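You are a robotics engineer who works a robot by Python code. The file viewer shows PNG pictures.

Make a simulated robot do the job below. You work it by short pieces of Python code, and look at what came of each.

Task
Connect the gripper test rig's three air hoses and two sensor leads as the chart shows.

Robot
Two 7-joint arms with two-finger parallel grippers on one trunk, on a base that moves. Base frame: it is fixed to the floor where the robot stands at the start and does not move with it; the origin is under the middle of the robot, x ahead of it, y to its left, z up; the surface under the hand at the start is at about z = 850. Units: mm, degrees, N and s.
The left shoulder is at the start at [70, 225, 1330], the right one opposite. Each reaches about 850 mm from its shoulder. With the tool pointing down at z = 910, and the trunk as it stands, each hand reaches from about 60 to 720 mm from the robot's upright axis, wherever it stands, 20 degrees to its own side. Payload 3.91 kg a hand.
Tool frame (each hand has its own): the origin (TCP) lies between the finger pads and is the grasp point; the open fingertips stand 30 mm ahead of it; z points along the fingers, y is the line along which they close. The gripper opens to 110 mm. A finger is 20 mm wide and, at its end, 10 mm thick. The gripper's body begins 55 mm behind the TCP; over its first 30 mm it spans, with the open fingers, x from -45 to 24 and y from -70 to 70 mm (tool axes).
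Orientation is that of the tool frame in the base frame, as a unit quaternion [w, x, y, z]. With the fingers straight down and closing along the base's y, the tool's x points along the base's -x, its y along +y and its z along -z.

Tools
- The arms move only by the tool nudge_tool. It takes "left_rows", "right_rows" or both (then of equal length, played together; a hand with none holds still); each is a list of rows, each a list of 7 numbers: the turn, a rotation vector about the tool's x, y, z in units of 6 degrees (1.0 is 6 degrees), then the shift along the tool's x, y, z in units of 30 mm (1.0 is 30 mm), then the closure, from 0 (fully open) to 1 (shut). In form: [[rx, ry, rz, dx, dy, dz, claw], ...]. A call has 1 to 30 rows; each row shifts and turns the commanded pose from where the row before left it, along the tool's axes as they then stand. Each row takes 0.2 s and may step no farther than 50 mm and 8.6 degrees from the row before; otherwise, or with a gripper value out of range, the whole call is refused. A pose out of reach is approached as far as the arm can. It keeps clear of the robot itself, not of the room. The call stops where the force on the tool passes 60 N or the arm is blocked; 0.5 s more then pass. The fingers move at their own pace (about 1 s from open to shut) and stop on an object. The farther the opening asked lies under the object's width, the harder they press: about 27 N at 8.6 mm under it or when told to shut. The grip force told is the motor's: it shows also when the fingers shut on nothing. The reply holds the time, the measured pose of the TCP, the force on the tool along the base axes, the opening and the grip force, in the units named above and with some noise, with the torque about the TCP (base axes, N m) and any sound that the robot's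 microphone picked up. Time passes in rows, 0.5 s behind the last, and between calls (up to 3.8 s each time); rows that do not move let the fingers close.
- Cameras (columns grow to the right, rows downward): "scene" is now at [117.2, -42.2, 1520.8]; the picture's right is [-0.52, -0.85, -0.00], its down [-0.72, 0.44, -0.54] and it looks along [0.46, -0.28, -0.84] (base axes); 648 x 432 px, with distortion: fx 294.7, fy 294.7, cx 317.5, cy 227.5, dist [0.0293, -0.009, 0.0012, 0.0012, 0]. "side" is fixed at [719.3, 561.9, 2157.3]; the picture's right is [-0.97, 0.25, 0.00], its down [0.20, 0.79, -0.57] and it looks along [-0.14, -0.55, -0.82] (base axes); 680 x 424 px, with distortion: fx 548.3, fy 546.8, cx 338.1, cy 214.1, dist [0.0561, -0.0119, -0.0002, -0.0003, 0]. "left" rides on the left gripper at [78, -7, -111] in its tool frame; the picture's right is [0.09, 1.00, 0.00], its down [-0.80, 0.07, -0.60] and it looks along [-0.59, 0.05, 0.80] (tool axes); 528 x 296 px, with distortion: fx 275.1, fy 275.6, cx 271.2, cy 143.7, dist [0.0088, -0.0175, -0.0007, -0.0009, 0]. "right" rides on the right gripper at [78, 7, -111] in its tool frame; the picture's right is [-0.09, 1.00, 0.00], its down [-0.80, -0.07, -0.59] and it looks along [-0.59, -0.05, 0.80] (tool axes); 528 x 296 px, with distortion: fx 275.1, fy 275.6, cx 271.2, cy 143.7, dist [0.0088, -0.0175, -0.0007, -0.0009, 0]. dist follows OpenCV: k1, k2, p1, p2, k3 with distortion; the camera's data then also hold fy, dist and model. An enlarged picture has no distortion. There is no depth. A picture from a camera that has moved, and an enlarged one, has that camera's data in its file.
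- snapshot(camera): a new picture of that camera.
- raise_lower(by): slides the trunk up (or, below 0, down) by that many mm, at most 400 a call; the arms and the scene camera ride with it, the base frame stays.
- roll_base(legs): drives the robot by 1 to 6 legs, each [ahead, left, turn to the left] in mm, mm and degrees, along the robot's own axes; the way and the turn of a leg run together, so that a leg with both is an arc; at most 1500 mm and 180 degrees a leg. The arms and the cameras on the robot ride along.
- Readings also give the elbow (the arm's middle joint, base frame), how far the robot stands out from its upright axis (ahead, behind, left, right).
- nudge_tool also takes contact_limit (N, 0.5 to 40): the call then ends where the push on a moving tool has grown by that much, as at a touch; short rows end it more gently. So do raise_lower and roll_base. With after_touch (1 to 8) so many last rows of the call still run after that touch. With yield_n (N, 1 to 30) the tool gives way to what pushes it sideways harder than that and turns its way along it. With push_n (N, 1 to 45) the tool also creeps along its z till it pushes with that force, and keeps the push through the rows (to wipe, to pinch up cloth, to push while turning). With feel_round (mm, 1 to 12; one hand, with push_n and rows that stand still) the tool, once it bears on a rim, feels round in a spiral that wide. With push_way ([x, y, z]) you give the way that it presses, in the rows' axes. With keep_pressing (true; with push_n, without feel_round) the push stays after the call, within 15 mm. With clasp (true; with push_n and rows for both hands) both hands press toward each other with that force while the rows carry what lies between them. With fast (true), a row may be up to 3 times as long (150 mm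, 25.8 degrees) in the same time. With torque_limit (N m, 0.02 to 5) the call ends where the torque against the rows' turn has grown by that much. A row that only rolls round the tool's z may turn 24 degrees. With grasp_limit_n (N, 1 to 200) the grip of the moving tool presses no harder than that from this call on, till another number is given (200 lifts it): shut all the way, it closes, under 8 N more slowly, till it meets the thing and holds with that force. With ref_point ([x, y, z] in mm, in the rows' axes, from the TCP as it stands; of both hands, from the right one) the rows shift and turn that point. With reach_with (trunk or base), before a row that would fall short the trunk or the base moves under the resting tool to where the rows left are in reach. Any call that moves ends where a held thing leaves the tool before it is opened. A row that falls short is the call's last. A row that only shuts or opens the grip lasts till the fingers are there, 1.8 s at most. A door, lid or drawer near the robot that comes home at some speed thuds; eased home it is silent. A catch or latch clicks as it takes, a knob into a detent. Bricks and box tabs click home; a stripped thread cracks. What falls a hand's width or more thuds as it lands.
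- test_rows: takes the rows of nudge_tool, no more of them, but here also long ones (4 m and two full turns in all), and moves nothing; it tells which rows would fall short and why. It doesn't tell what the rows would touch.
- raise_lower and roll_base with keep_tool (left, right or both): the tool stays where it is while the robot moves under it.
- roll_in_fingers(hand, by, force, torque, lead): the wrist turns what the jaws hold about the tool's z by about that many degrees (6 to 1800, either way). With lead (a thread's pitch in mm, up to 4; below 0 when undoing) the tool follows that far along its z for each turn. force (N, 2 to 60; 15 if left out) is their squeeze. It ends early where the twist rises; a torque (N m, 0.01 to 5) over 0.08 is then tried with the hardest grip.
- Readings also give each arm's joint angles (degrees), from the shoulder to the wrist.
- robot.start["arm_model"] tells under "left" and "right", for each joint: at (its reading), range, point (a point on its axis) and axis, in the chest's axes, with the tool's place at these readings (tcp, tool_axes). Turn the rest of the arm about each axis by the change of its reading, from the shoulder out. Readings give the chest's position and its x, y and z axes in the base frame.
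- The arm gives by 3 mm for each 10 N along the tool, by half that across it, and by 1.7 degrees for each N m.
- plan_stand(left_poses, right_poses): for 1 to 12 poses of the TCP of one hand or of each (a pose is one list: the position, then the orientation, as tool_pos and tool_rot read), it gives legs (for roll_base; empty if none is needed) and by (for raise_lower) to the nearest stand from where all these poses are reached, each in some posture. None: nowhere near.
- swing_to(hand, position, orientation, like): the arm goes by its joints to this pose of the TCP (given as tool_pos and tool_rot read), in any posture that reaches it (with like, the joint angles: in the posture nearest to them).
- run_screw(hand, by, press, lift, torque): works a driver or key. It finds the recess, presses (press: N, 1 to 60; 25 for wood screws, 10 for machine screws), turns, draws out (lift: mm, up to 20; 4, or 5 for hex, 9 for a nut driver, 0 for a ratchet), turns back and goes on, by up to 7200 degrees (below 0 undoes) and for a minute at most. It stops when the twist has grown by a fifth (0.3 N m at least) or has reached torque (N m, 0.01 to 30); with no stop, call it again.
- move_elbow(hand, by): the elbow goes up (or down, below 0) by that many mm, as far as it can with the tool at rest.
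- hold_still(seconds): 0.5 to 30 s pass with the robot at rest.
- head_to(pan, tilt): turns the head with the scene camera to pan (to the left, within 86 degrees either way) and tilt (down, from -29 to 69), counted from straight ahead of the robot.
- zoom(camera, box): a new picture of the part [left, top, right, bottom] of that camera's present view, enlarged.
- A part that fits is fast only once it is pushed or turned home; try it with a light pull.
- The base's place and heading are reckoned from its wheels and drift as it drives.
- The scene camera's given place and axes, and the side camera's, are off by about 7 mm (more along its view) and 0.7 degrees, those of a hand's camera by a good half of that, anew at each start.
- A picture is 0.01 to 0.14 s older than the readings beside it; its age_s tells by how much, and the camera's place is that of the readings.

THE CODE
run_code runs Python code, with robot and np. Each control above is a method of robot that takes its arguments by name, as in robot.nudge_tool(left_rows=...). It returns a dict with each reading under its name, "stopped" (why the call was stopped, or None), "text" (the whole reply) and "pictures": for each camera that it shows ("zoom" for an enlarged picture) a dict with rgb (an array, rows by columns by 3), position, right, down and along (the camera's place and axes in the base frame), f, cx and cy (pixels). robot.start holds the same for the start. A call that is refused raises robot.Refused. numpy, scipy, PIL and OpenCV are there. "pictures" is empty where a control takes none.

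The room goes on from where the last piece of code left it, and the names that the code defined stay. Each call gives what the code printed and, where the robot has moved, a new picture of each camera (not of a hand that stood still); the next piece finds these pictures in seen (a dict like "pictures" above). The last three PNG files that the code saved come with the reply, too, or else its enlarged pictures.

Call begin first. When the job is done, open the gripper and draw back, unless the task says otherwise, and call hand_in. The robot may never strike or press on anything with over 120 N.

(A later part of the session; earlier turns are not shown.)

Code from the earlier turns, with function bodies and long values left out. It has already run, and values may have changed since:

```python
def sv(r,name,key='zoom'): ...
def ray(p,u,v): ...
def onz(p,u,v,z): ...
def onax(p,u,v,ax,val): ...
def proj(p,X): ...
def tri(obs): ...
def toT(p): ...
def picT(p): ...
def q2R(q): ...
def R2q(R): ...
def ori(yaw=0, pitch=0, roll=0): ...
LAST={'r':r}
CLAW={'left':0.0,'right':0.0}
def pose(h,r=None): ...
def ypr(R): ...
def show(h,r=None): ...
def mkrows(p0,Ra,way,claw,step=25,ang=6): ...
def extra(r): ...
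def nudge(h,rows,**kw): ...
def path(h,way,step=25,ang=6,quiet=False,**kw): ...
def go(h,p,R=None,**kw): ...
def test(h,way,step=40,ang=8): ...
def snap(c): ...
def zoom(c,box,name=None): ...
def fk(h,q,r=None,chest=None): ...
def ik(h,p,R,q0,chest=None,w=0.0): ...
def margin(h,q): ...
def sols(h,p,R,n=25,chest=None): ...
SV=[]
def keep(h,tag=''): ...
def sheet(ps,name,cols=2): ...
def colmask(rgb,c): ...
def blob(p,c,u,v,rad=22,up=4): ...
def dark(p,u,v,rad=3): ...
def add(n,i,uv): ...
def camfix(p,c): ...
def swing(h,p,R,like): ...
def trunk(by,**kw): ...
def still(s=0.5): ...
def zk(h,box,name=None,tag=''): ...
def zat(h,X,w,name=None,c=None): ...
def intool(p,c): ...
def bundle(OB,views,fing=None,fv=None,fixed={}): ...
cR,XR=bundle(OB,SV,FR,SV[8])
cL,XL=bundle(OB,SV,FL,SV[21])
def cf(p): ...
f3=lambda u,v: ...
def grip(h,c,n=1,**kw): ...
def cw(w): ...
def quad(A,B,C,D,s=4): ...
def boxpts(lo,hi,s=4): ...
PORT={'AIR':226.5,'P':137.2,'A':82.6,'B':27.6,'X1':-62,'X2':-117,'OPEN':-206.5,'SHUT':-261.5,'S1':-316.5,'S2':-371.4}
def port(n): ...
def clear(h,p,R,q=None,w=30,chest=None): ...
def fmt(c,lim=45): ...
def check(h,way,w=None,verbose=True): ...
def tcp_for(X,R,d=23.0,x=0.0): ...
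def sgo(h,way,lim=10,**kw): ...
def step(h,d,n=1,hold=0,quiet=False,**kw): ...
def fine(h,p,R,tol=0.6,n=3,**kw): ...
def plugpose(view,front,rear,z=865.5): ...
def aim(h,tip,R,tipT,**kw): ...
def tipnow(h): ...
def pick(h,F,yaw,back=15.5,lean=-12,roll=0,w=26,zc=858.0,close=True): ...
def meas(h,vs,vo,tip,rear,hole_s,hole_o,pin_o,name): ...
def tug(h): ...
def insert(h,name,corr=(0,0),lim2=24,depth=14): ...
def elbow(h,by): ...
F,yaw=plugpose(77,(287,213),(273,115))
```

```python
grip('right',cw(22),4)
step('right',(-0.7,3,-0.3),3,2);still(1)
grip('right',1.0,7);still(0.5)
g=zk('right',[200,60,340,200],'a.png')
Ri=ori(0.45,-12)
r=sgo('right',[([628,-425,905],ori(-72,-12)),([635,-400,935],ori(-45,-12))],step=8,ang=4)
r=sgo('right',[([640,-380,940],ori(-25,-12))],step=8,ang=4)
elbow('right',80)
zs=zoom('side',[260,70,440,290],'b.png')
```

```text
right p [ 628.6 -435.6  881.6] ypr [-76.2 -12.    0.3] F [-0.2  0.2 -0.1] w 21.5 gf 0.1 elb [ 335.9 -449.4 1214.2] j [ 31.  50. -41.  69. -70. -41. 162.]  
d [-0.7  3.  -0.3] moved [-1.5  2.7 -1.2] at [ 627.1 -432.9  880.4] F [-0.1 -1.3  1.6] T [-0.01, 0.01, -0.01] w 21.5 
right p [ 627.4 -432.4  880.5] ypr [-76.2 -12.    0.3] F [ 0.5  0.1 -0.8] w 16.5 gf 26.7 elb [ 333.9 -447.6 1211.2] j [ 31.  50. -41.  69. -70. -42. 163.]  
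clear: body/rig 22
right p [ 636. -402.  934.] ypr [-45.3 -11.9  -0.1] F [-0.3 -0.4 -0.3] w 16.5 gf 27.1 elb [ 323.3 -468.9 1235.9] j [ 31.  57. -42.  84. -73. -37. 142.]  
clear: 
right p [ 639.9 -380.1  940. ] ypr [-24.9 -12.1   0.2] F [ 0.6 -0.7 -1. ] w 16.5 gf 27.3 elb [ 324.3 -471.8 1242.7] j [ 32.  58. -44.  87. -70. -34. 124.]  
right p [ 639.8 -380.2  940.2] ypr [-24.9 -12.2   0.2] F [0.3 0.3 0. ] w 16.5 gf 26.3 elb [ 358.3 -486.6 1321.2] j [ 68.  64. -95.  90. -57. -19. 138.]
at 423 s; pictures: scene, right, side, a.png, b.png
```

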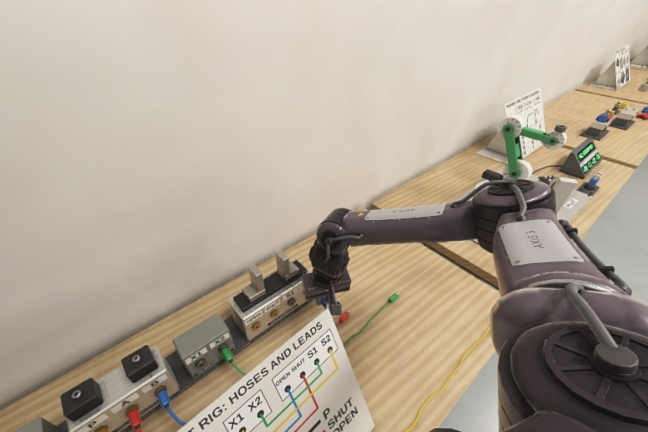

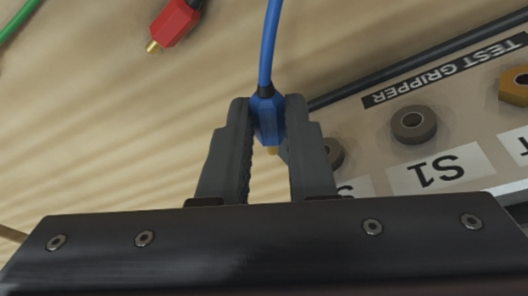

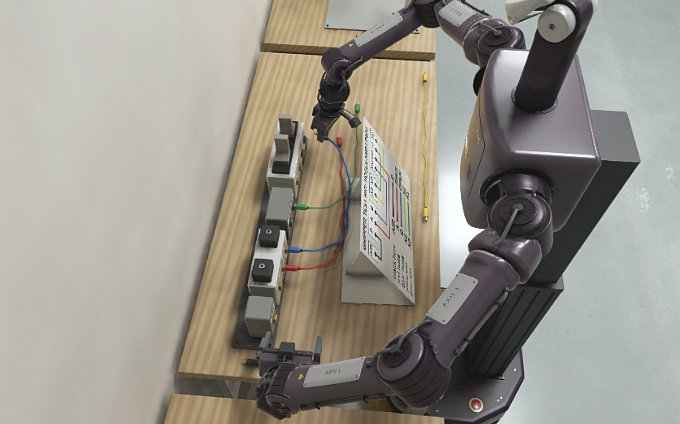

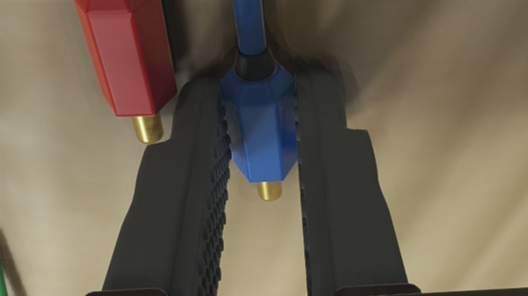

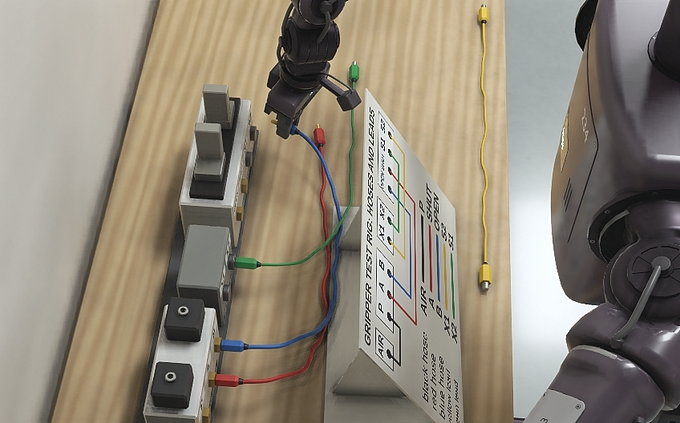

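```python
r=sgo('right',[([645,-290,945],ori(-25,-12))],step=8,ang=4)
zs=zoom('side',[260,70,440,290],'a.png')
r=sgo('right',[([645,-210,950],ori(-15,-12)),([642,-206.5,950],Ri)],step=8,ang=4)
still(2);show('right')
g=zk('right',[200,60,340,200],'b.png');print(len(SV)-1)
g2=zat('left',[670,-206,915],110,'c.png',cL)
```

```text
clear: cam/chart 14, fing/rig 25
right p [ 645.1 -291.4  948.4] ypr [-24.9 -11.8   0.1] F [ 0.8 -0.5  0.1] w 16.5 gf 27.1 elb [ 398.2 -456.4 1307.9] j [ 69.  54. -94.  94. -63. -24. 150.]  
clear: cam/chart 11, fing/rig 25
right p [ 641.2 -205.   947.1] ypr [  0.5 -11.9  -0.2] F [ 1.4 -0.8  0.7] w 16.5 gf 26.5 elb [ 425.4 -430.5 1303.5] j [ 70.  47. -96.  96. -62. -24. 134.]  
right p [ 641.  -204.4  946.9] ypr [  0.4 -11.9  -0.1] F [0.6 0.1 0.4] w 16.5 gf 27.1 elb [ 425.4 -430.5 1303.5] j [ 70.  47. -96.  96. -62. -24. 134.]  
80
view 81
at 433 s; pictures: scene, right, side, a.png, b.png, c.png
```

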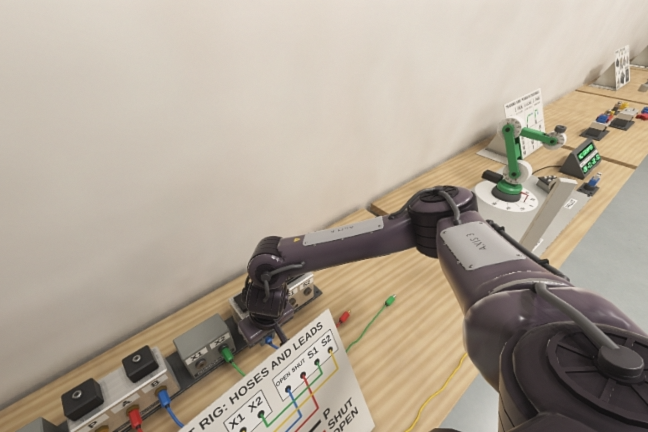

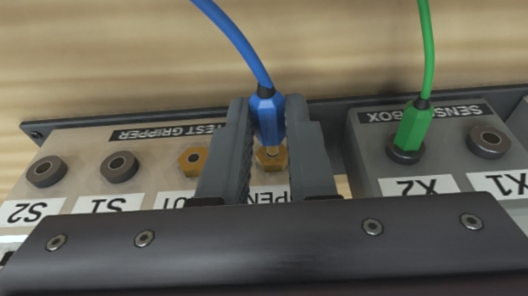

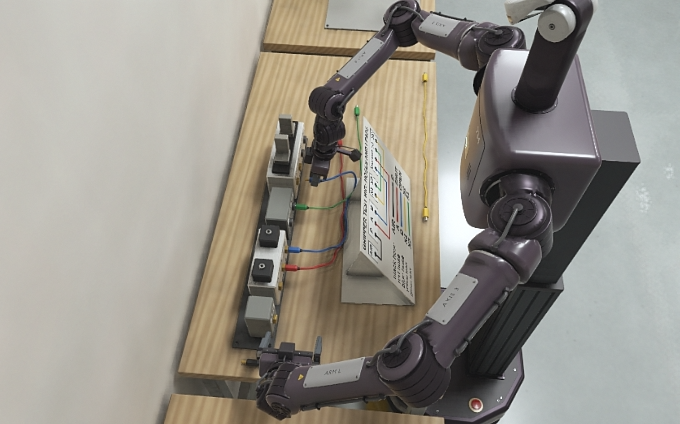

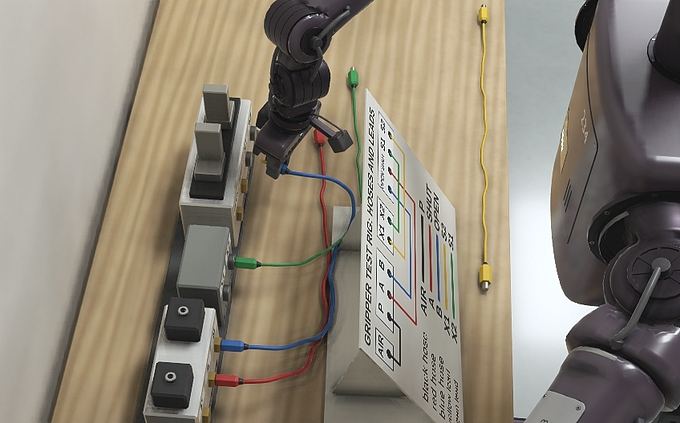

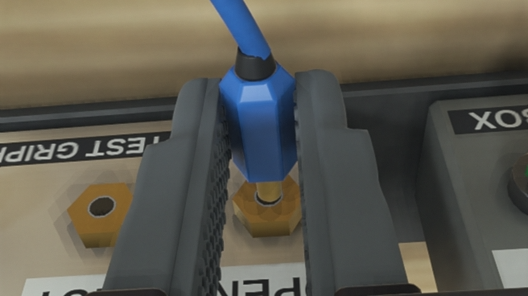

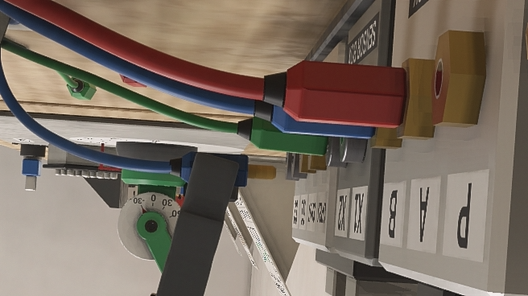

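```python
gs=cf(SV[81]);p,R=pose('right')
T=onax(gs,276,173,1,p[1]);B=onax(gs,182,166,1,p[1]);print(T,B,np.degrees(np.arctan2(T[2]-B[2],T[0]-B[0])))
Tc=T+[0.5,0,-2.2];To=onz(cf(SV[80]),269,201,Tc[2]+2);print(To)
Tc[1]=To[1]
tipT=R.T@(Tc-p);print(tipT,'expected height below TCP',880.5-858,'measured',p[2]-Tc[2])
Ri=ori(0.45,-12)
print(fmt(clear('right',port('OPEN')+[14,0,0]-Ri@tipT,Ri,w=17)))
aim('right',port('OPEN')-[4.5,0,-0.3],Ri,tipT)
g=zk('right',[225,100,325,200],'a.png');print(len(SV)-1)
g2=zat('left',[675,-206,909],88,'b.png',cL)
```

```text
[ 676.2 -204.4  925.4] [ 630.4 -204.4  925.3] 0.056601930357679256
[ 675.6 -205.6  925.2]
[-30.1  -1.4  30.6] expected height below TCP 22.5 measured 23.718596364670702
fing/rig 6, body/rig 14, wrist/rig 31, cam/chart 42
right p [ 654.1 -205.2  931.8] ypr [  0.6 -11.8  -0.2] F [-0.1 -0.5 -0.1] w 16.5 gf 27.0 elb [ 432.  -423.3 1299.3] j [ 71.  45. -98.  92. -59. -22. 132.]  
tip at [ 689.8 -206.2  908.1]
82
view 83
at 444 s; pictures: scene, right, side, a.png, b.png
```

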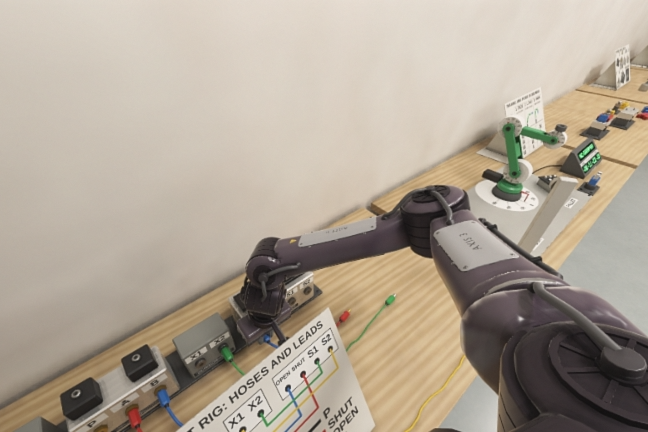

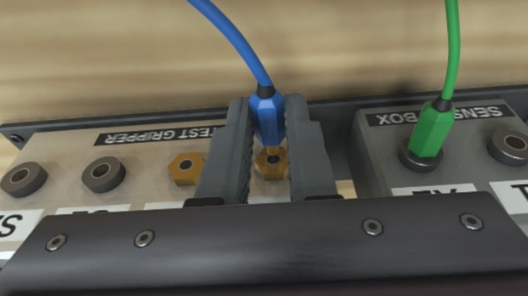

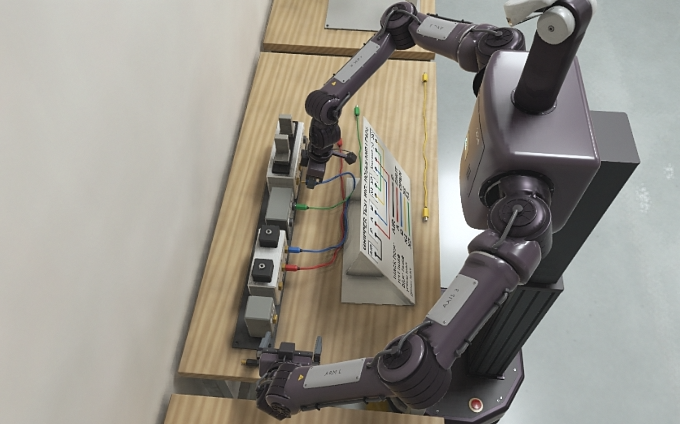

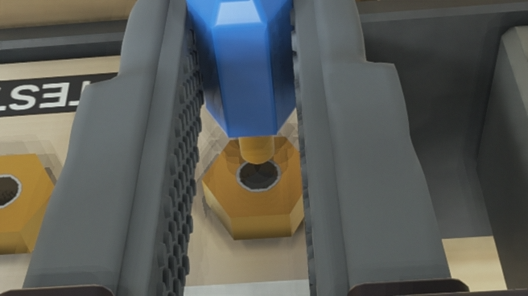

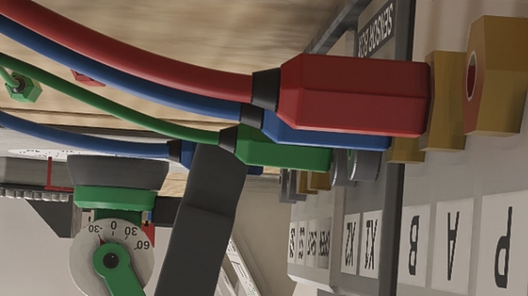

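```python
g=cf(SV[82]);print(onax(g,258,176,0,692),onax(cf(SV[58]),263,166,0,689.6),onax(cf(SV[71]),250,174,0,690.1))
step('right',(-1.5,0,2.3),3,2);still(1.5);print(tipnow('right')-port('OPEN'))
g=zk('right',[225,100,325,200],'a.png')
ok=insert('right','OPEN',(0,0))
g=zk('right',[225,100,325,200],'b.png')
```

```text
[ 692.  -207.1  911.2] [689.6  80.8 908.2] [690.1  26.4 909.7]
d [-1.5  0.   2.3] moved [-2.7 -1.5  3.5] at [ 651.4 -206.7  935.3] F [ 0.2 -0.8  0.3] T [-0.01, -0.01, 0.02] w 16.5 
[-4.8 -1.1  2.4]
right p [ 665.  -206.   934.2] ypr [  0.7 -11.2  -0.3] F [-4.9  2.3 -3.5] w 16.5 gf 26.8 elb [ 437.1 -418.8 1297.5] j [ 71.  43. -98.  89. -60. -21. 131.]  
tip-port [ 8.6 -0.4  0.8]
  >> heard: snap
d [11.9  0.1  0.3] moved [ 6.5 -0.2  0.2] at [ 671.5 -206.3  934.4] F [-15.    0.3   1.5] T [0.02, 0.23, 0.01] w 16.5 
right p [ 671.5 -206.3  934.5] ypr [  0.7 -11.   -0.1] F [-14.8   0.9   1.2] w 16.5 gf 27.3 elb [ 446.2 -408.5 1298.6] j [ 71.  42. -97.  86. -60. -20. 130.]  
tip-port [15.  -0.7  1. ] snap True
at 461 s; pictures: scene, right, side, a.png, b.png
```

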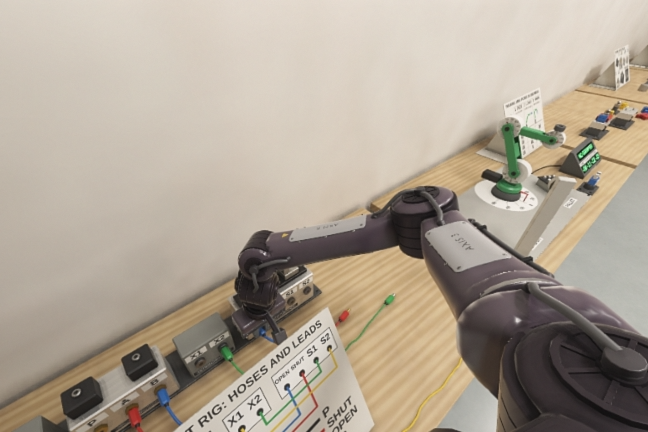

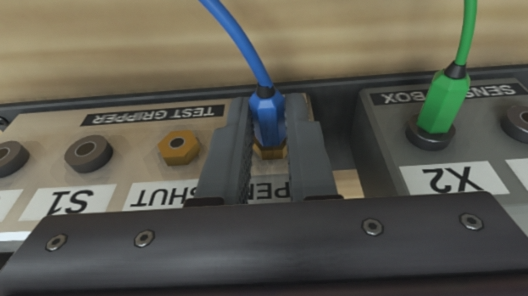

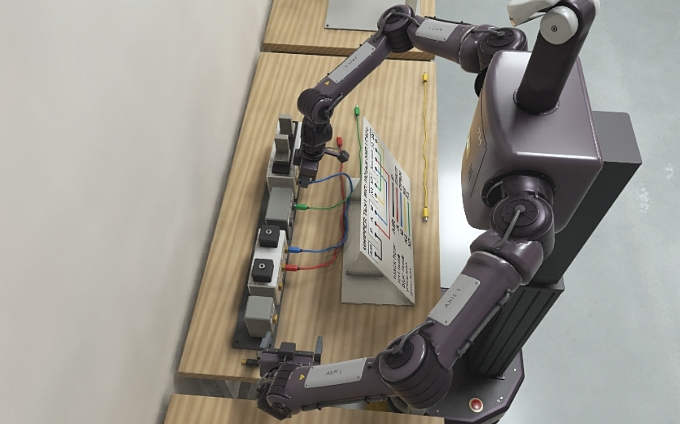

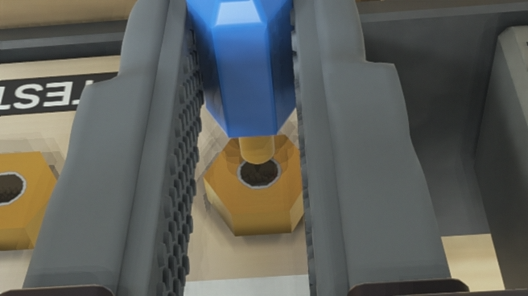

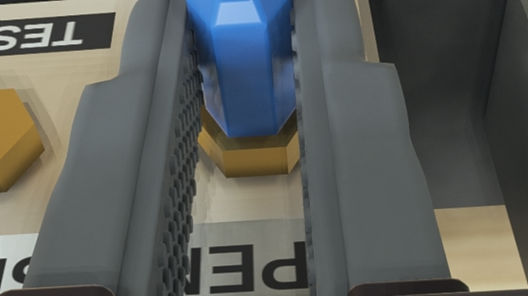

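```python
assert tug('right')
grip('right',cw(30),5)
r=sgo('right',[([669,-206,962],Ri),([660,-230,962],ori(0,-10)),([655,-380,962],ori(0,-10)),([615,-450,960],ori(-25,-10))],step=12,ang=5)
still(1.5);p1=keep('right');print(len(SV)-1)
zs=zoom('side',[260,70,440,290],'a.png')
```

```text
pull 8.4 N, moved -0.4
right p [ 670.2 -205.7  934.5] ypr [  0.6 -11.8  -0. ] F [-0.9 -1.1 -0.1] w 29.5 gf 0.1 elb [ 437.4 -413.6 1299.4] j [ 71.  43. -97.  88. -60. -21. 130.]  
clear: fing/rig 7, body/rig 14, cam/chart 17
right p [ 613.5 -449.2  960.6] ypr [-25.   -9.8  -0.2] F [ 0.1 -0.3  0.6] w 29.5 gf 0.1 elb [ 317.4 -505.7 1339.7] j [ 68.  73. -93.  89. -58. -12. 129.]  
86
at 478 s; pictures: scene, right, side, a.png
```

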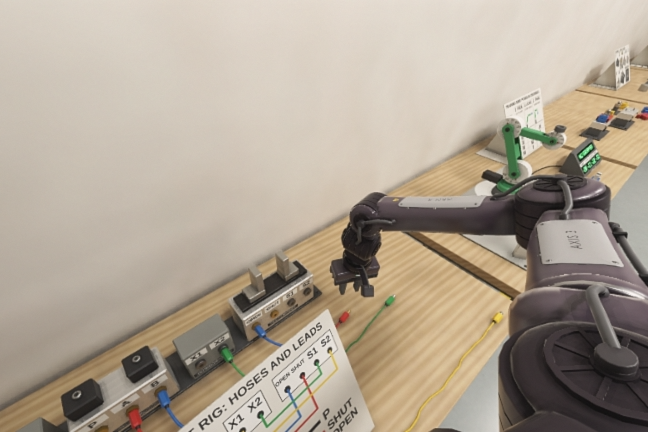

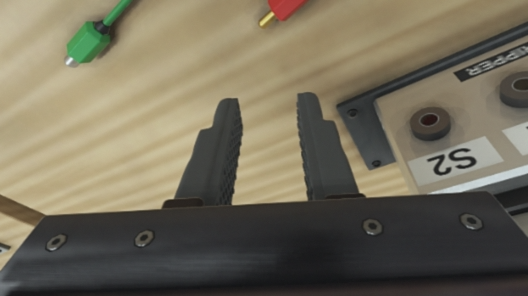

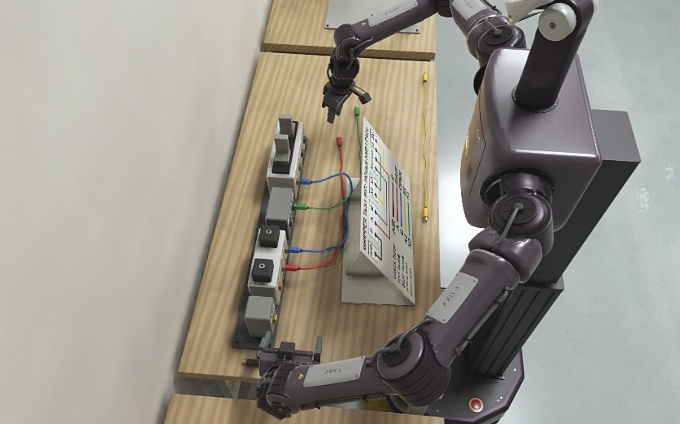

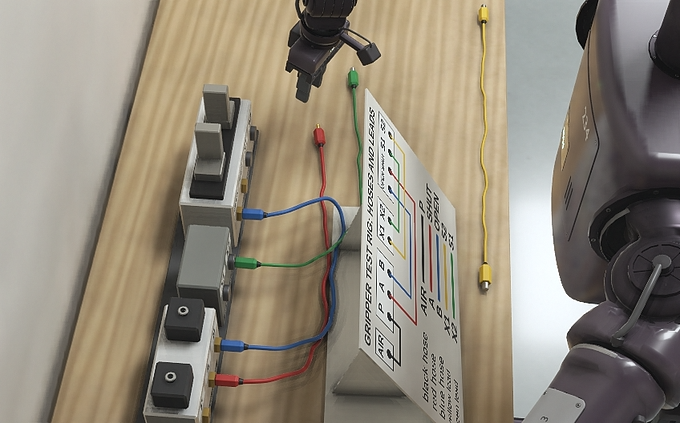

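```python
CLAW['right']=cw(26)
r=sgo('right',[([600,-430,930],ori(-35,-12))],step=15,ang=6)
elbow('right',-105)
r=sgo('right',[([598,-422,915],ori(-76,-12))],step=10,ang=5)
still(2);show('right')
g=zat('right',[598,-425,862],200,'a.png',cR)
```

```text
clear: 
right p [ 599.5 -428.1  931. ] ypr [-35.5 -12.   -0.2] F [0.3 0.1 0.3] w 26.1 gf 0.1 elb [ 324.  -504.1 1329.7] j [ 64.  72. -94.  92. -54. -19. 142.]  
right p [ 599.7 -427.7  931.4] ypr [-35.5 -11.9  -0.1] F [ 0.5  0.4 -0.4] w 26.1 gf 0.0 elb [ 276.1 -478.6 1227.7] j [ 13.  60. -23.  89. -70. -37. 126.]  
clear: 
right p [ 599.2 -424.2  913.9] ypr [-76.1 -12.4  -0. ] F [-0.9  0.3 -0.4] w 26.1 gf 0.1 elb [ 298.7 -448.5 1191.7] j [ 18.  49. -21.  81. -81. -51. 166.]  
right p [ 599.1 -424.1  913.9] ypr [-76.  -12.4   0. ] F [-0.5 -0.8  0.1] w 26.1 gf 0.1 elb [ 298.7 -448.5 1191.7] j [ 18.  49. -21.  81. -81. -51. 166.]  
view 87
at 485 s; pictures: scene, right, side, a.png
```

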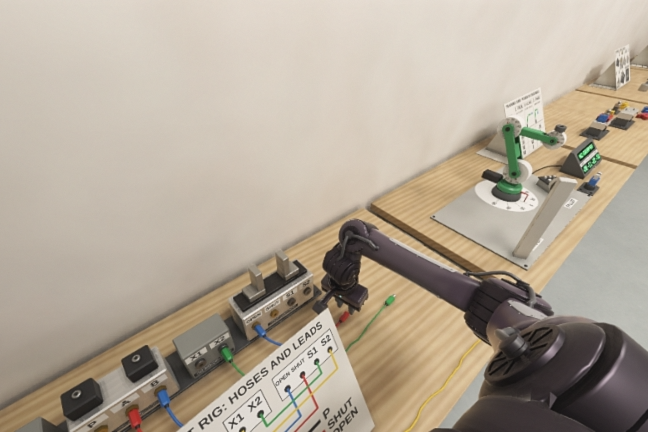

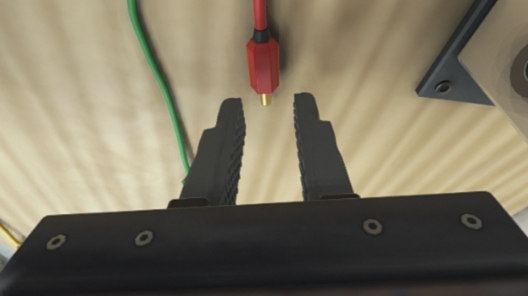

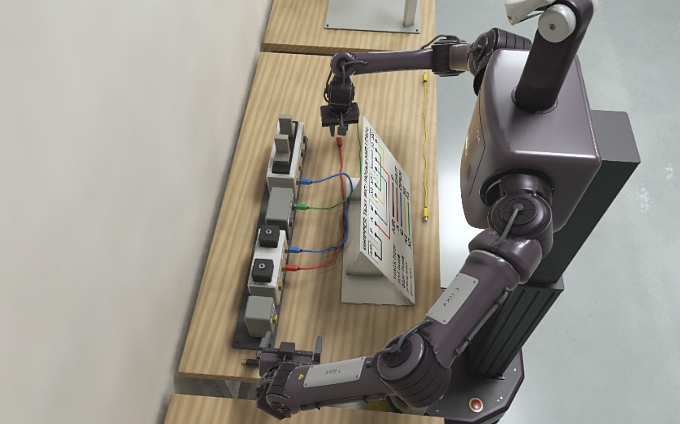

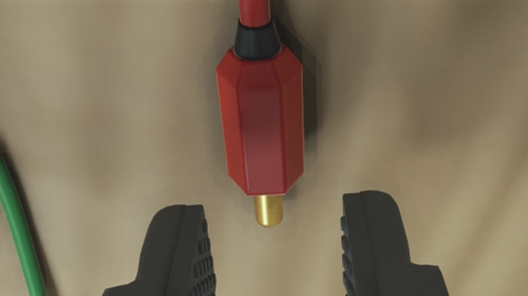

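```python
F,yaw=plugpose(87,(267,194),(259,86))
R=pick('right',F,max(yaw,-79),back=17,lean=-12,w=26)
assert 13<LAST['r']['right_grip_width']<19
zpick=pose('right')[0][2]
g=zk('right',[200,60,340,200],'a.png')
r=sgo('right',[([605,-412,905],ori(-70,-12)),([632,-385,935],ori(-42,-12)),([640,-370,940],ori(-22,-12))],step=8,ang=4)
elbow('right',90)
r=sgo('right',[([645,-300,945],ori(-10,-12)),([646,-262,947],Ri)],step=8,ang=4)
still(2);show('right')
g=zk('right',[200,60,340,200],'b.png');print(len(SV)-1)
g2=zat('left',[670,-260,915],88,'c.png',cL)
```

```text
front [ 599.8 -434.2  865.5] rear [ 594.2 -408.   865.5] len 26.8 yaw -78.0
clear: 
right p [ 595.9 -413.2  900.3] ypr [-78.  -12.3   0.2] F [0.3 0.4 0.5] w 26.1 gf 0.1 elb [ 299.9 -441.6 1184. ] j [ 17.  47. -22.  80. -79. -52. 168.]  
right p [ 595.9 -412.4  900.6] ypr [-78.2 -11.7  -0. ] F [-0.6 -0.  -0.7] w 26.1 gf 0.1 elb [ 297.7 -442.9 1183.5] j [ 17.  47. -21.  80. -79. -52. 168.]  
d [ -0.7  -0.3 -15.1] moved [ -1.8  -1.  -16.6] at [ 594.1 -413.4  884. ] F [ 0.1  0.4 -0.4] T [0.02, -0.0, 0.03] w 26.1 
  >> stopped in row 7 (right hand): the force on the tool changed by as much as was asked; the commanded pose now lies on the row's line, as far along as the tool got
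d [ 0  0 -9] moved [-0.3  0.1 -1.5] at [ 594.1 -413.4  882.7] F [0.2 0.2 0.4] T [0.02, -0.0, -0.01] w 26.1 stopped in row 7 (right hand): the force on the tool changed by as much as was asked; the commanded pose now lies on the row's line, as far along as the tool got
right p [ 594.1 -413.4  882.8] ypr [-78.  -12.   -0.2] F [ 0.7 -0.2 -0.1] w 26.1 gf 0.0 elb [ 296.8 -438.8 1181.9] j [ 16.  47. -23.  79. -74. -52. 164.]  
target [ 595.2 -412.7  881.5] err [-1.1 -0.7  1.3]
right p [ 593.9 -413.4  883. ] ypr [-78.  -12.   -0.2] F [ 0.9 -0.  -0.1] w 16.6 gf 26.3 elb [ 296.8 -438.8 1181.9] j [ 16.  47. -22.  79. -74. -52. 164.]  
clear: cam/chart 29
right p [ 642.2 -369.9  939.6] ypr [-22.  -12.    0.1] F [-0.3  1.1 -1. ] w 16.6 gf 26.9 elb [ 315.2 -451.9 1207.9] j [ 24.  51. -29.  86. -75. -41. 117.]  
right p [ 641.5 -370.2  940.9] ypr [-22.2 -12.    0.2] F [-0.1 -0.5  0. ] w 16.6 gf 27.0 elb [ 347.8 -481.  1295.7] j [ 56.  63. -78.  89. -61. -23. 132.]  
clear: cam/chart 13, fing/rig 29
right p [ 644.8 -259.8  945.5] ypr [  0.6 -12.1   0.1] F [-0.5 -0.4 -0.4] w 16.6 gf 27.5 elb [ 386.9 -455.  1282.3] j [ 58.  54. -81.  94. -63. -26. 121.]  
right p [ 644.9 -260.1  945.5] ypr [  0.6 -12.1   0. ] F [-0.1 -0.3  0.7] w 16.6 gf 27.1 elb [ 386.9 -455.  1282.3] j [ 58.  54. -81.  94. -63. -26. 121.]  
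89
view 90
at 513 s; pictures: scene, right, side, a.png, b.png, c.png
```

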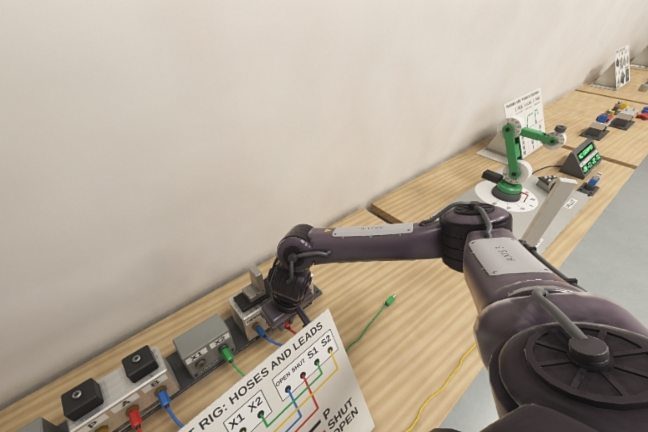

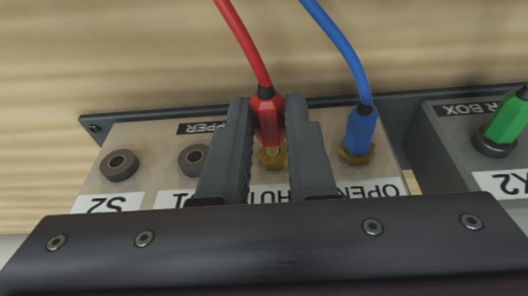

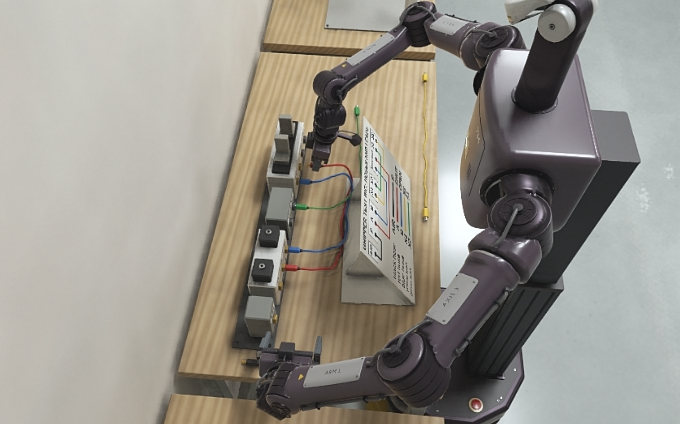

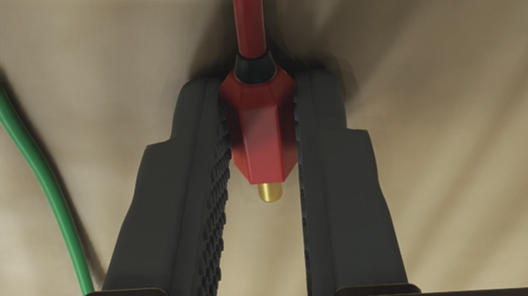

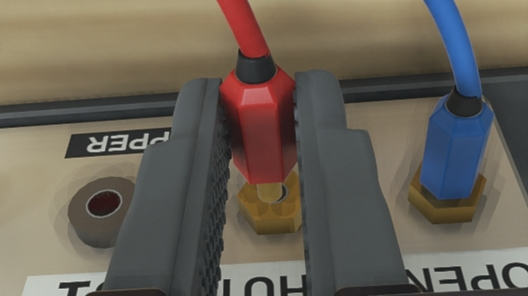

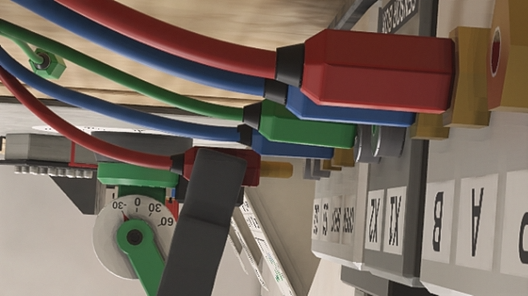

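```python
gs=cf(SV[90]);p,R=pose('right')
T=onax(gs,293,171,1,p[1]);B=onax(gs,180,163,1,p[1]);ref=onax(gs,246,135.5,1,PORT['OPEN']);print(T,B,ref,np.degrees(np.arctan2(T[2]-B[2],T[0]-B[0])))
Tc=T+[0,0,909.3-ref[2]];To=onz(cf(SV[89]),270,202,Tc[2]+2);print(To)
Tc[1]=To[1];Tc[0]=(Tc[0]+To[0])/2-0.3
tipT=R.T@(Tc-p);print(tipT,'expected height below TCP',zpick-858,'measured',p[2]-Tc[2])
aim('right',port('SHUT')-[5,0,-0.5],Ri,tipT)
g=zk('right',[225,100,325,200],'a.png');print(len(SV)-1)
g2=zat('left',[675,-260,909],88,'b.png',cL)
```

```text
[ 680.9 -260.1  923. ] [ 633.1 -260.1  923.1] [ 657.8 -206.5  912.1] -0.0911342505004496
[ 681.5 -263.   922.2]
[-29.8  -3.2  32.3] expected height below TCP 24.999999999999886 measured 25.343725031541794
right p [ 651.  -258.1  936. ] ypr [  0.5 -12.    0.3] F [-0.1 -0.1  0.5] w 16.6 gf 27.4 elb [ 388.3 -449.3 1278. ] j [ 58.  52. -81.  92. -62. -26. 120.]  
tip at [ 687.  -261.2  910.6]
91
view 92
at 521 s; pictures: scene, right, side, a.png, b.png
```

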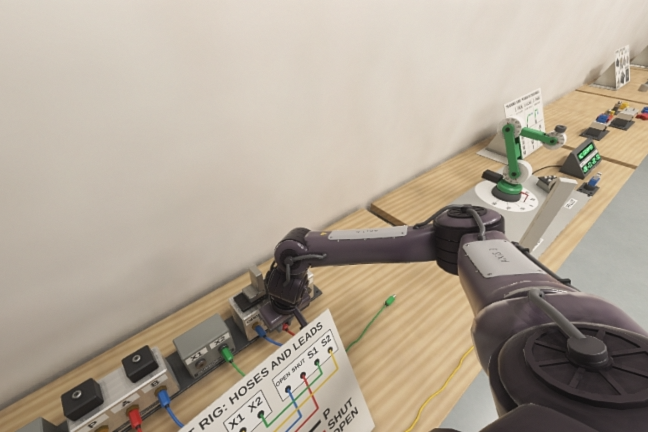

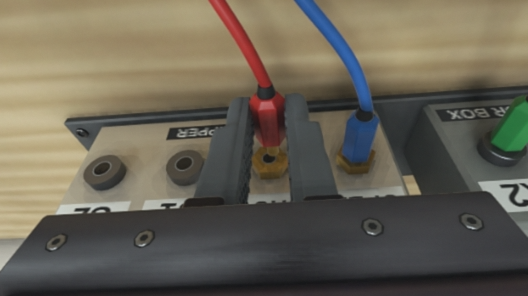

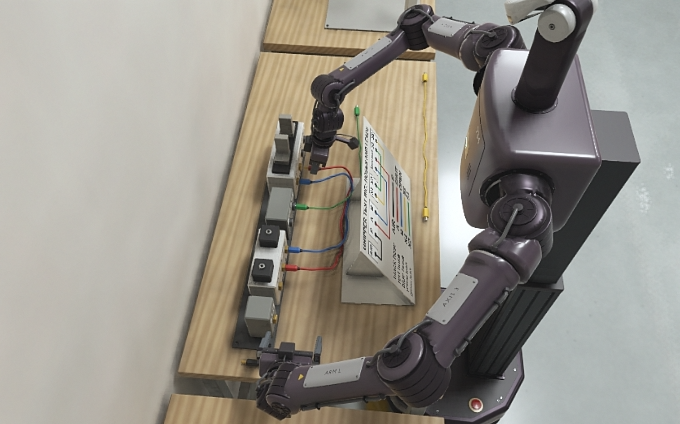

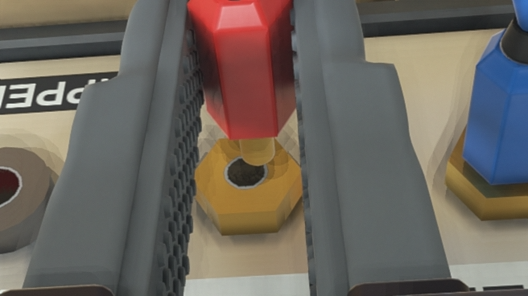

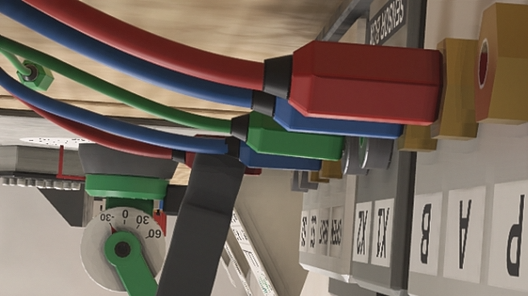

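```python
tipT[1]=-0.7
step('right',(0,-2.6,0),3,2);still(2);print(tipnow('right')-port('SHUT'))
g=zk('right',[225,100,325,200],'a.png')
```

```text
d [ 0.  -2.6  0. ] moved [ 0.2 -2.4 -0.4] at [ 651.2 -260.5  935.6] F [-0.1 -0.7 -0.6] T [-0.02, -0.02, 0.02] w 16.6 
[-5.2  0.5  0.9]
at 524 s; pictures: scene, side, a.png
```

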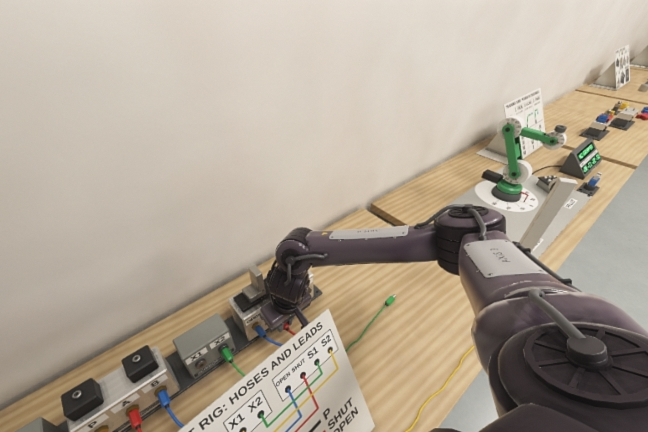

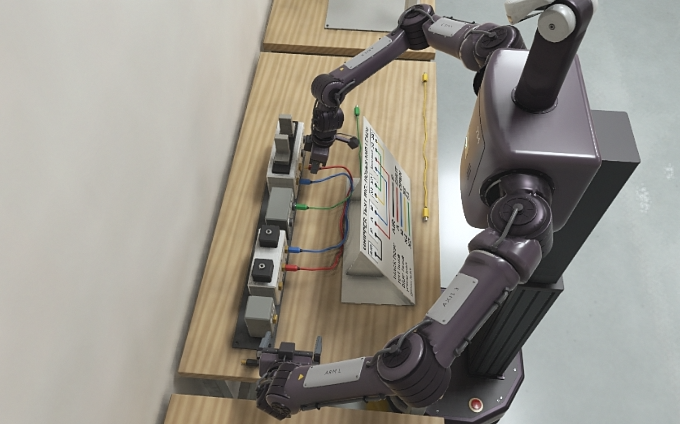

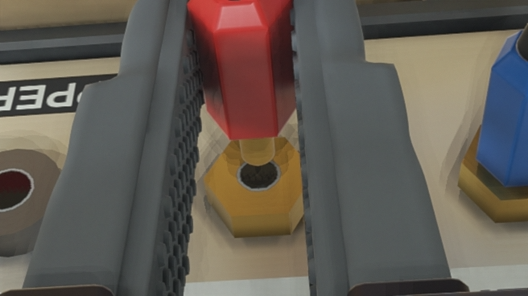

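```python
ok=insert('right','SHUT',(0,0.3))
g=zk('right',[225,100,325,200],'b.png')
assert ok and tug('right')
grip('right',cw(30),5)
r=sgo('right',[([668,-261,963],Ri),([660,-285,963],ori(0,-10)),([655,-390,963],ori(0,-10)),([570,-540,970],ori(-35,-10))],step=12,ang=5)
still(1.5);p1=keep('right');print(len(SV)-1)
zs=zoom('side',[260,70,440,290],'a.png')
```

```text
right p [ 664.2 -261.2  934.5] ypr [  0.2 -11.5  -0.2] F [-3.2 -0.9 -4.4] w 16.6 gf 26.5 elb [ 396.9 -446.3 1275.4] j [ 58.  50. -80.  88. -62. -25. 119.]  
tip-port [ 7.4 -0.2 -0.5]
  >> heard: snap
d [13.1  0.1  0.3] moved [ 7.4 -0.2  0.6] at [ 671.6 -261.4  935.1] F [-17.3  -0.4   0.3] T [-0.01, 0.34, 0.06] w 16.6 
right p [ 671.7 -261.4  935.1] ypr [  0.6 -10.9  -0.1] F [-17.8  -0.4   0.5] w 16.6 gf 27.5 elb [ 405.2 -436.9 1273.3] j [ 59.  48. -80.  84. -64. -24. 117.]  
tip-port [14.7 -0.2 -0.3] snap True
pull 7.5 N, moved -0.3
right p [ 671.8 -259.4  933.5] ypr [  0.3 -12.1  -0.2] F [ 0.3  0.2 -0.1] w 30.8 gf 0.1 elb [ 400.3 -441.2 1275.7] j [ 60.  50. -82.  87. -62. -24. 118.]  
clear: fing/rig 7, body/rig 14, cam/chart 17
right p [ 568.3 -542.3  972. ] ypr [-34.8  -9.6   0.2] F [ 0.3 -0.2  0.4] w 30.8 gf 0.1 elb [ 267.8 -518.6 1352.7] j [ 54.  83. -77.  86. -58.  -8. 126.]  
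95
at 558 s; pictures: scene, right, side, b.png, a.png
```

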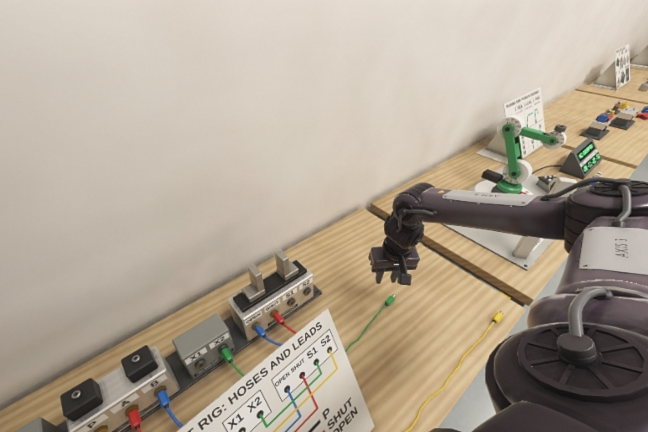

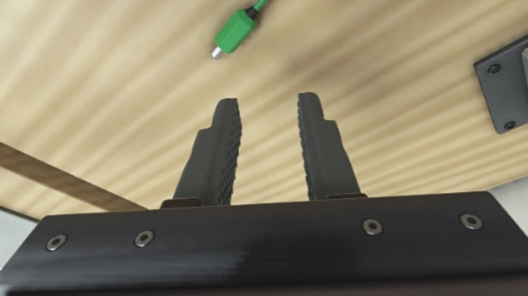

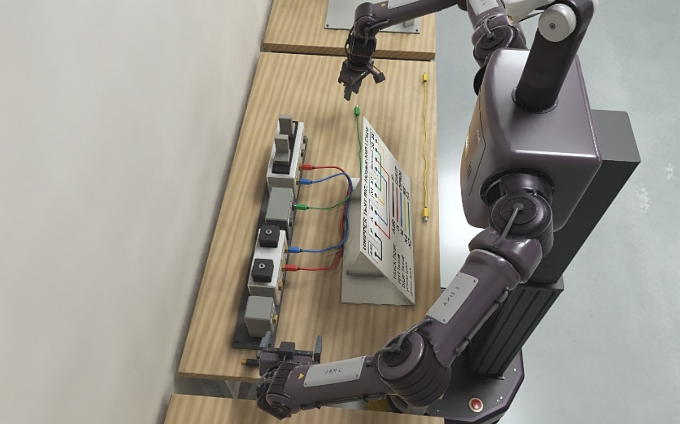

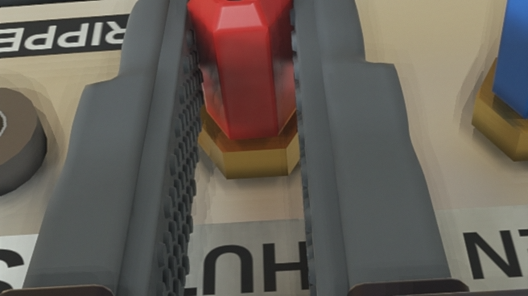

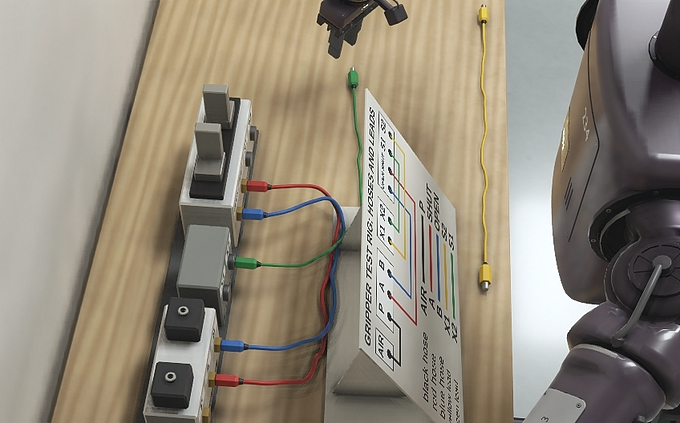

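```python
g=cf(SV[95]);Fp=onz(g,221,48,862);Bp=onz(g,246,13,862);yaw=np.degrees(np.arctan2(*(Fp-Bp)[[1,0]]));print(Fp,Bp,yaw)
CLAW['right']=cw(26)
C=(Fp+Bp)/2
r=sgo('right',[([C[0],C[1]+3,930],ori(-45,-12))],step=15,ang=6)
elbow('right',-70)
r=sgo('right',[([C[0],C[1]+3,915],ori(yaw,-12))],step=10,ang=5)
still(2);show('right')
g=zat('right',[C[0],C[1],862],200,'a.png',cR)
```

```text
[ 551.6 -576.7  862. ] [ 545.  -544.9  862. ] -78.33398533726157
clear: 
right p [ 546.8 -557.1  929.6] ypr [-45.2 -12.4   0.2] F [-0.1  0.2 -0.2] w 25.7 gf 0.1 elb [ 263.2 -518.2 1345.1] j [ 48.  83. -80.  85. -49. -11. 135.]  
right p [ 546.8 -557.2  929.8] ypr [-45.2 -12.3  -0.2] F [0.8 0.1 0.5] w 25.7 gf 0.1 elb [ 228.3 -507.9 1272.8] j [ -6.  70.  -8.  82. -61. -24. 121.]  
clear: 
right p [ 550.7 -556.7  915.9] ypr [-78.3 -12.    0. ] F [-0.5 -0.5  0.1] w 25.7 gf 0.1 elb [ 248.7 -485.8 1230.7] j [  4.  60.  -8.  74. -71. -38. 149.]  
right p [ 550.5 -556.8  916. ] ypr [-78.  -11.9   0.3] F [ 0.5 -0.6  0.4] w 25.7 gf 0.1 elb [ 248.7 -485.8 1230.7] j [  4.  60.  -8.  75. -71. -38. 149.]  
view 96
at 565 s; pictures: scene, right, side, a.png
```

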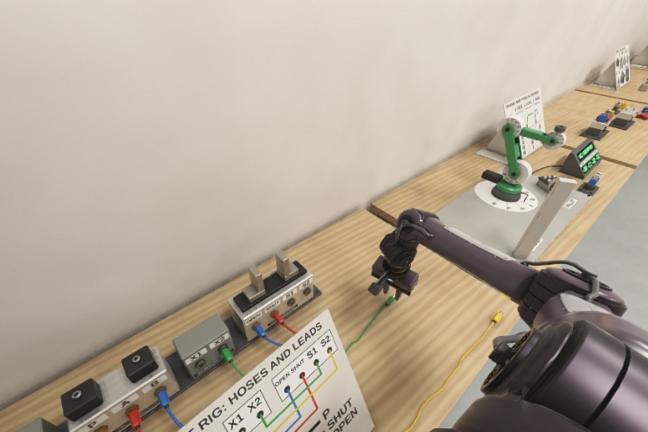

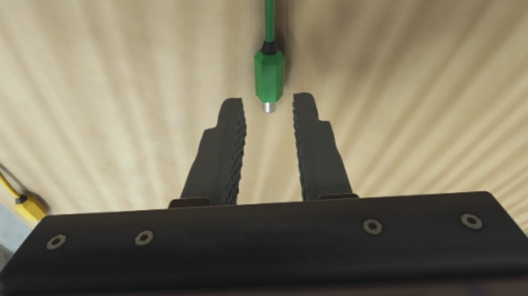

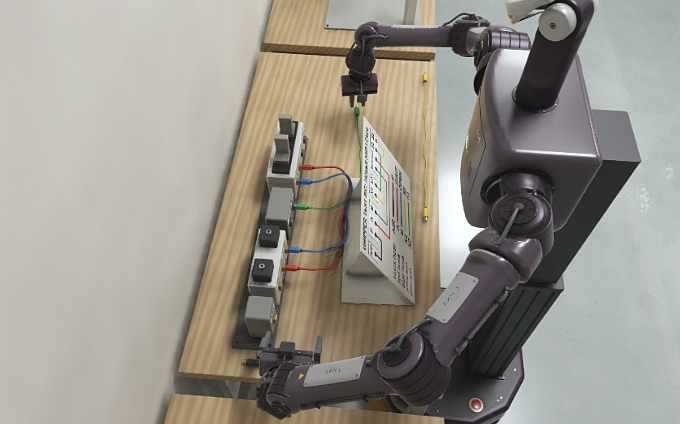

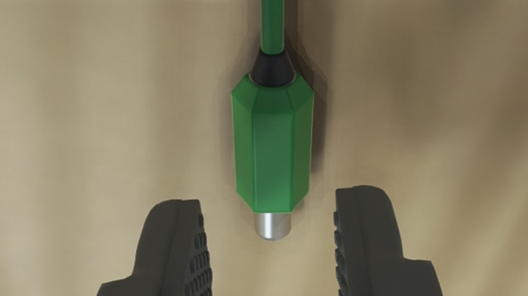

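```python
F,yaw=plugpose(96,(272,211),(273,113))
R=pick('right',F,yaw,back=16.5,lean=-12,w=26)
assert 13<LAST['r']['right_grip_width']<19
zpick=pose('right')[0][2]
g=zk('right',[200,60,340,200],'a.png')
r=sgo('right',[([560,-540,905],ori(-74,-12)),([605,-470,935],ori(-45,-12)),([630,-420,940],ori(-22,-12))],step=9,ang=4)
elbow('right',80)
r=sgo('right',[([645,-350,945],ori(-8,-12)),([648,-316,947],Ri)],step=8,ang=4)
still(2.5);show('right')
g=zk('right',[200,60,340,200],'b.png');print(len(SV)-1)
g2=zat('left',[670,-316,915],88,'c.png',cL)
```

```text
front [ 551.6 -575.   865.5] rear [ 548.7 -549.3  865.5] len 25.9 yaw -83.4
clear: 
right p [ 548.3 -553.   899.6] ypr [-83.8 -11.7  -0.3] F [ 1.   0.6 -0.5] w 25.7 gf 0.0 elb [ 249.  -475.1 1220.1] j [  4.  58.  -8.  73. -69. -39. 152.]  
right p [ 548.4 -554.5  901.7] ypr [-83.1 -12.5  -0.2] F [ 0.6  0.1 -0.5] w 25.7 gf 0.1 elb [ 251.5 -477.6 1222. ] j [  4.  58.  -9.  73. -69. -40. 152.]  
d [  0.8   0.9 -16.2] moved [  1.2   3.8 -17.3] at [ 549.6 -550.7  884.4] F [-0.2 -0.2 -0.1] T [-0.03, -0.01, -0.02] w 25.7 
  >> stopped in row 9 (right hand): the force on the tool changed by as much as was asked; the commanded pose now lies on the row's line, as far along as the tool got
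d [ 0  0 -9] moved [-0.9 -0.2 -3.5] at [ 548.5 -551.2  880.8] F [-0.1  0.1  0.6] T [0.03, -0.02, 0.02] w 25.7 stopped in row 9 (right hand): the force on the tool changed by as much as was asked; the commanded pose now lies on the row's line, as far along as the tool got
right p [ 548.4 -551.5  880.9] ypr [-83.1 -12.5  -0.2] F [-0.7 -0.5 -0.5] w 25.7 gf 0.0 elb [ 254.7 -477.9 1215.4] j [  5.  57. -11.  70. -66. -40. 149.]  
target [ 549.2 -553.7  881.5] err [-0.8  2.2 -0.6]
right p [ 548.6 -552.   881.6] ypr [-83.1 -12.6  -0.1] F [-0.5  0.3 -0.7] w 16.7 gf 27.1 elb [ 252.7 -475.1 1217. ] j [  5.  57. -11.  70. -66. -40. 149.]  
clear: 
right p [ 631.4 -421.2  941. ] ypr [-22.3 -11.7  -0.3] F [-0.1 -1.  -0.5] w 16.7 gf 26.8 elb [ 291.7 -467.  1217.5] j [ 18.  55. -22.  84. -73. -37. 110.]  
right p [ 631.2 -421.   940.6] ypr [-22.4 -11.7  -0.2] F [0.2 0.5 0.4] w 16.7 gf 26.9 elb [ 321.8 -495.5 1296.4] j [ 46.  67. -67.  87. -60. -21. 123.]  
clear: cam/chart 16, fing/rig 29
right p [ 647.2 -316.2  945.7] ypr [  0.7 -12.1   0. ] F [ 0.5 -0.1 -0.9] w 16.7 gf 26.9 elb [ 352.7 -474.  1277. ] j [ 49.  59. -68.  92. -64. -25. 111.]  
right p [ 647.1 -316.2  945.6] ypr [  0.7 -12.1   0. ] F [ 0.8  0.1 -0.7] w 16.7 gf 27.2 elb [ 352.7 -474.  1277. ] j [ 49.  59. -68.  92. -64. -25. 111.]  
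98
view 99
at 594 s; pictures: scene, right, side, a.png, b.png, c.png
```

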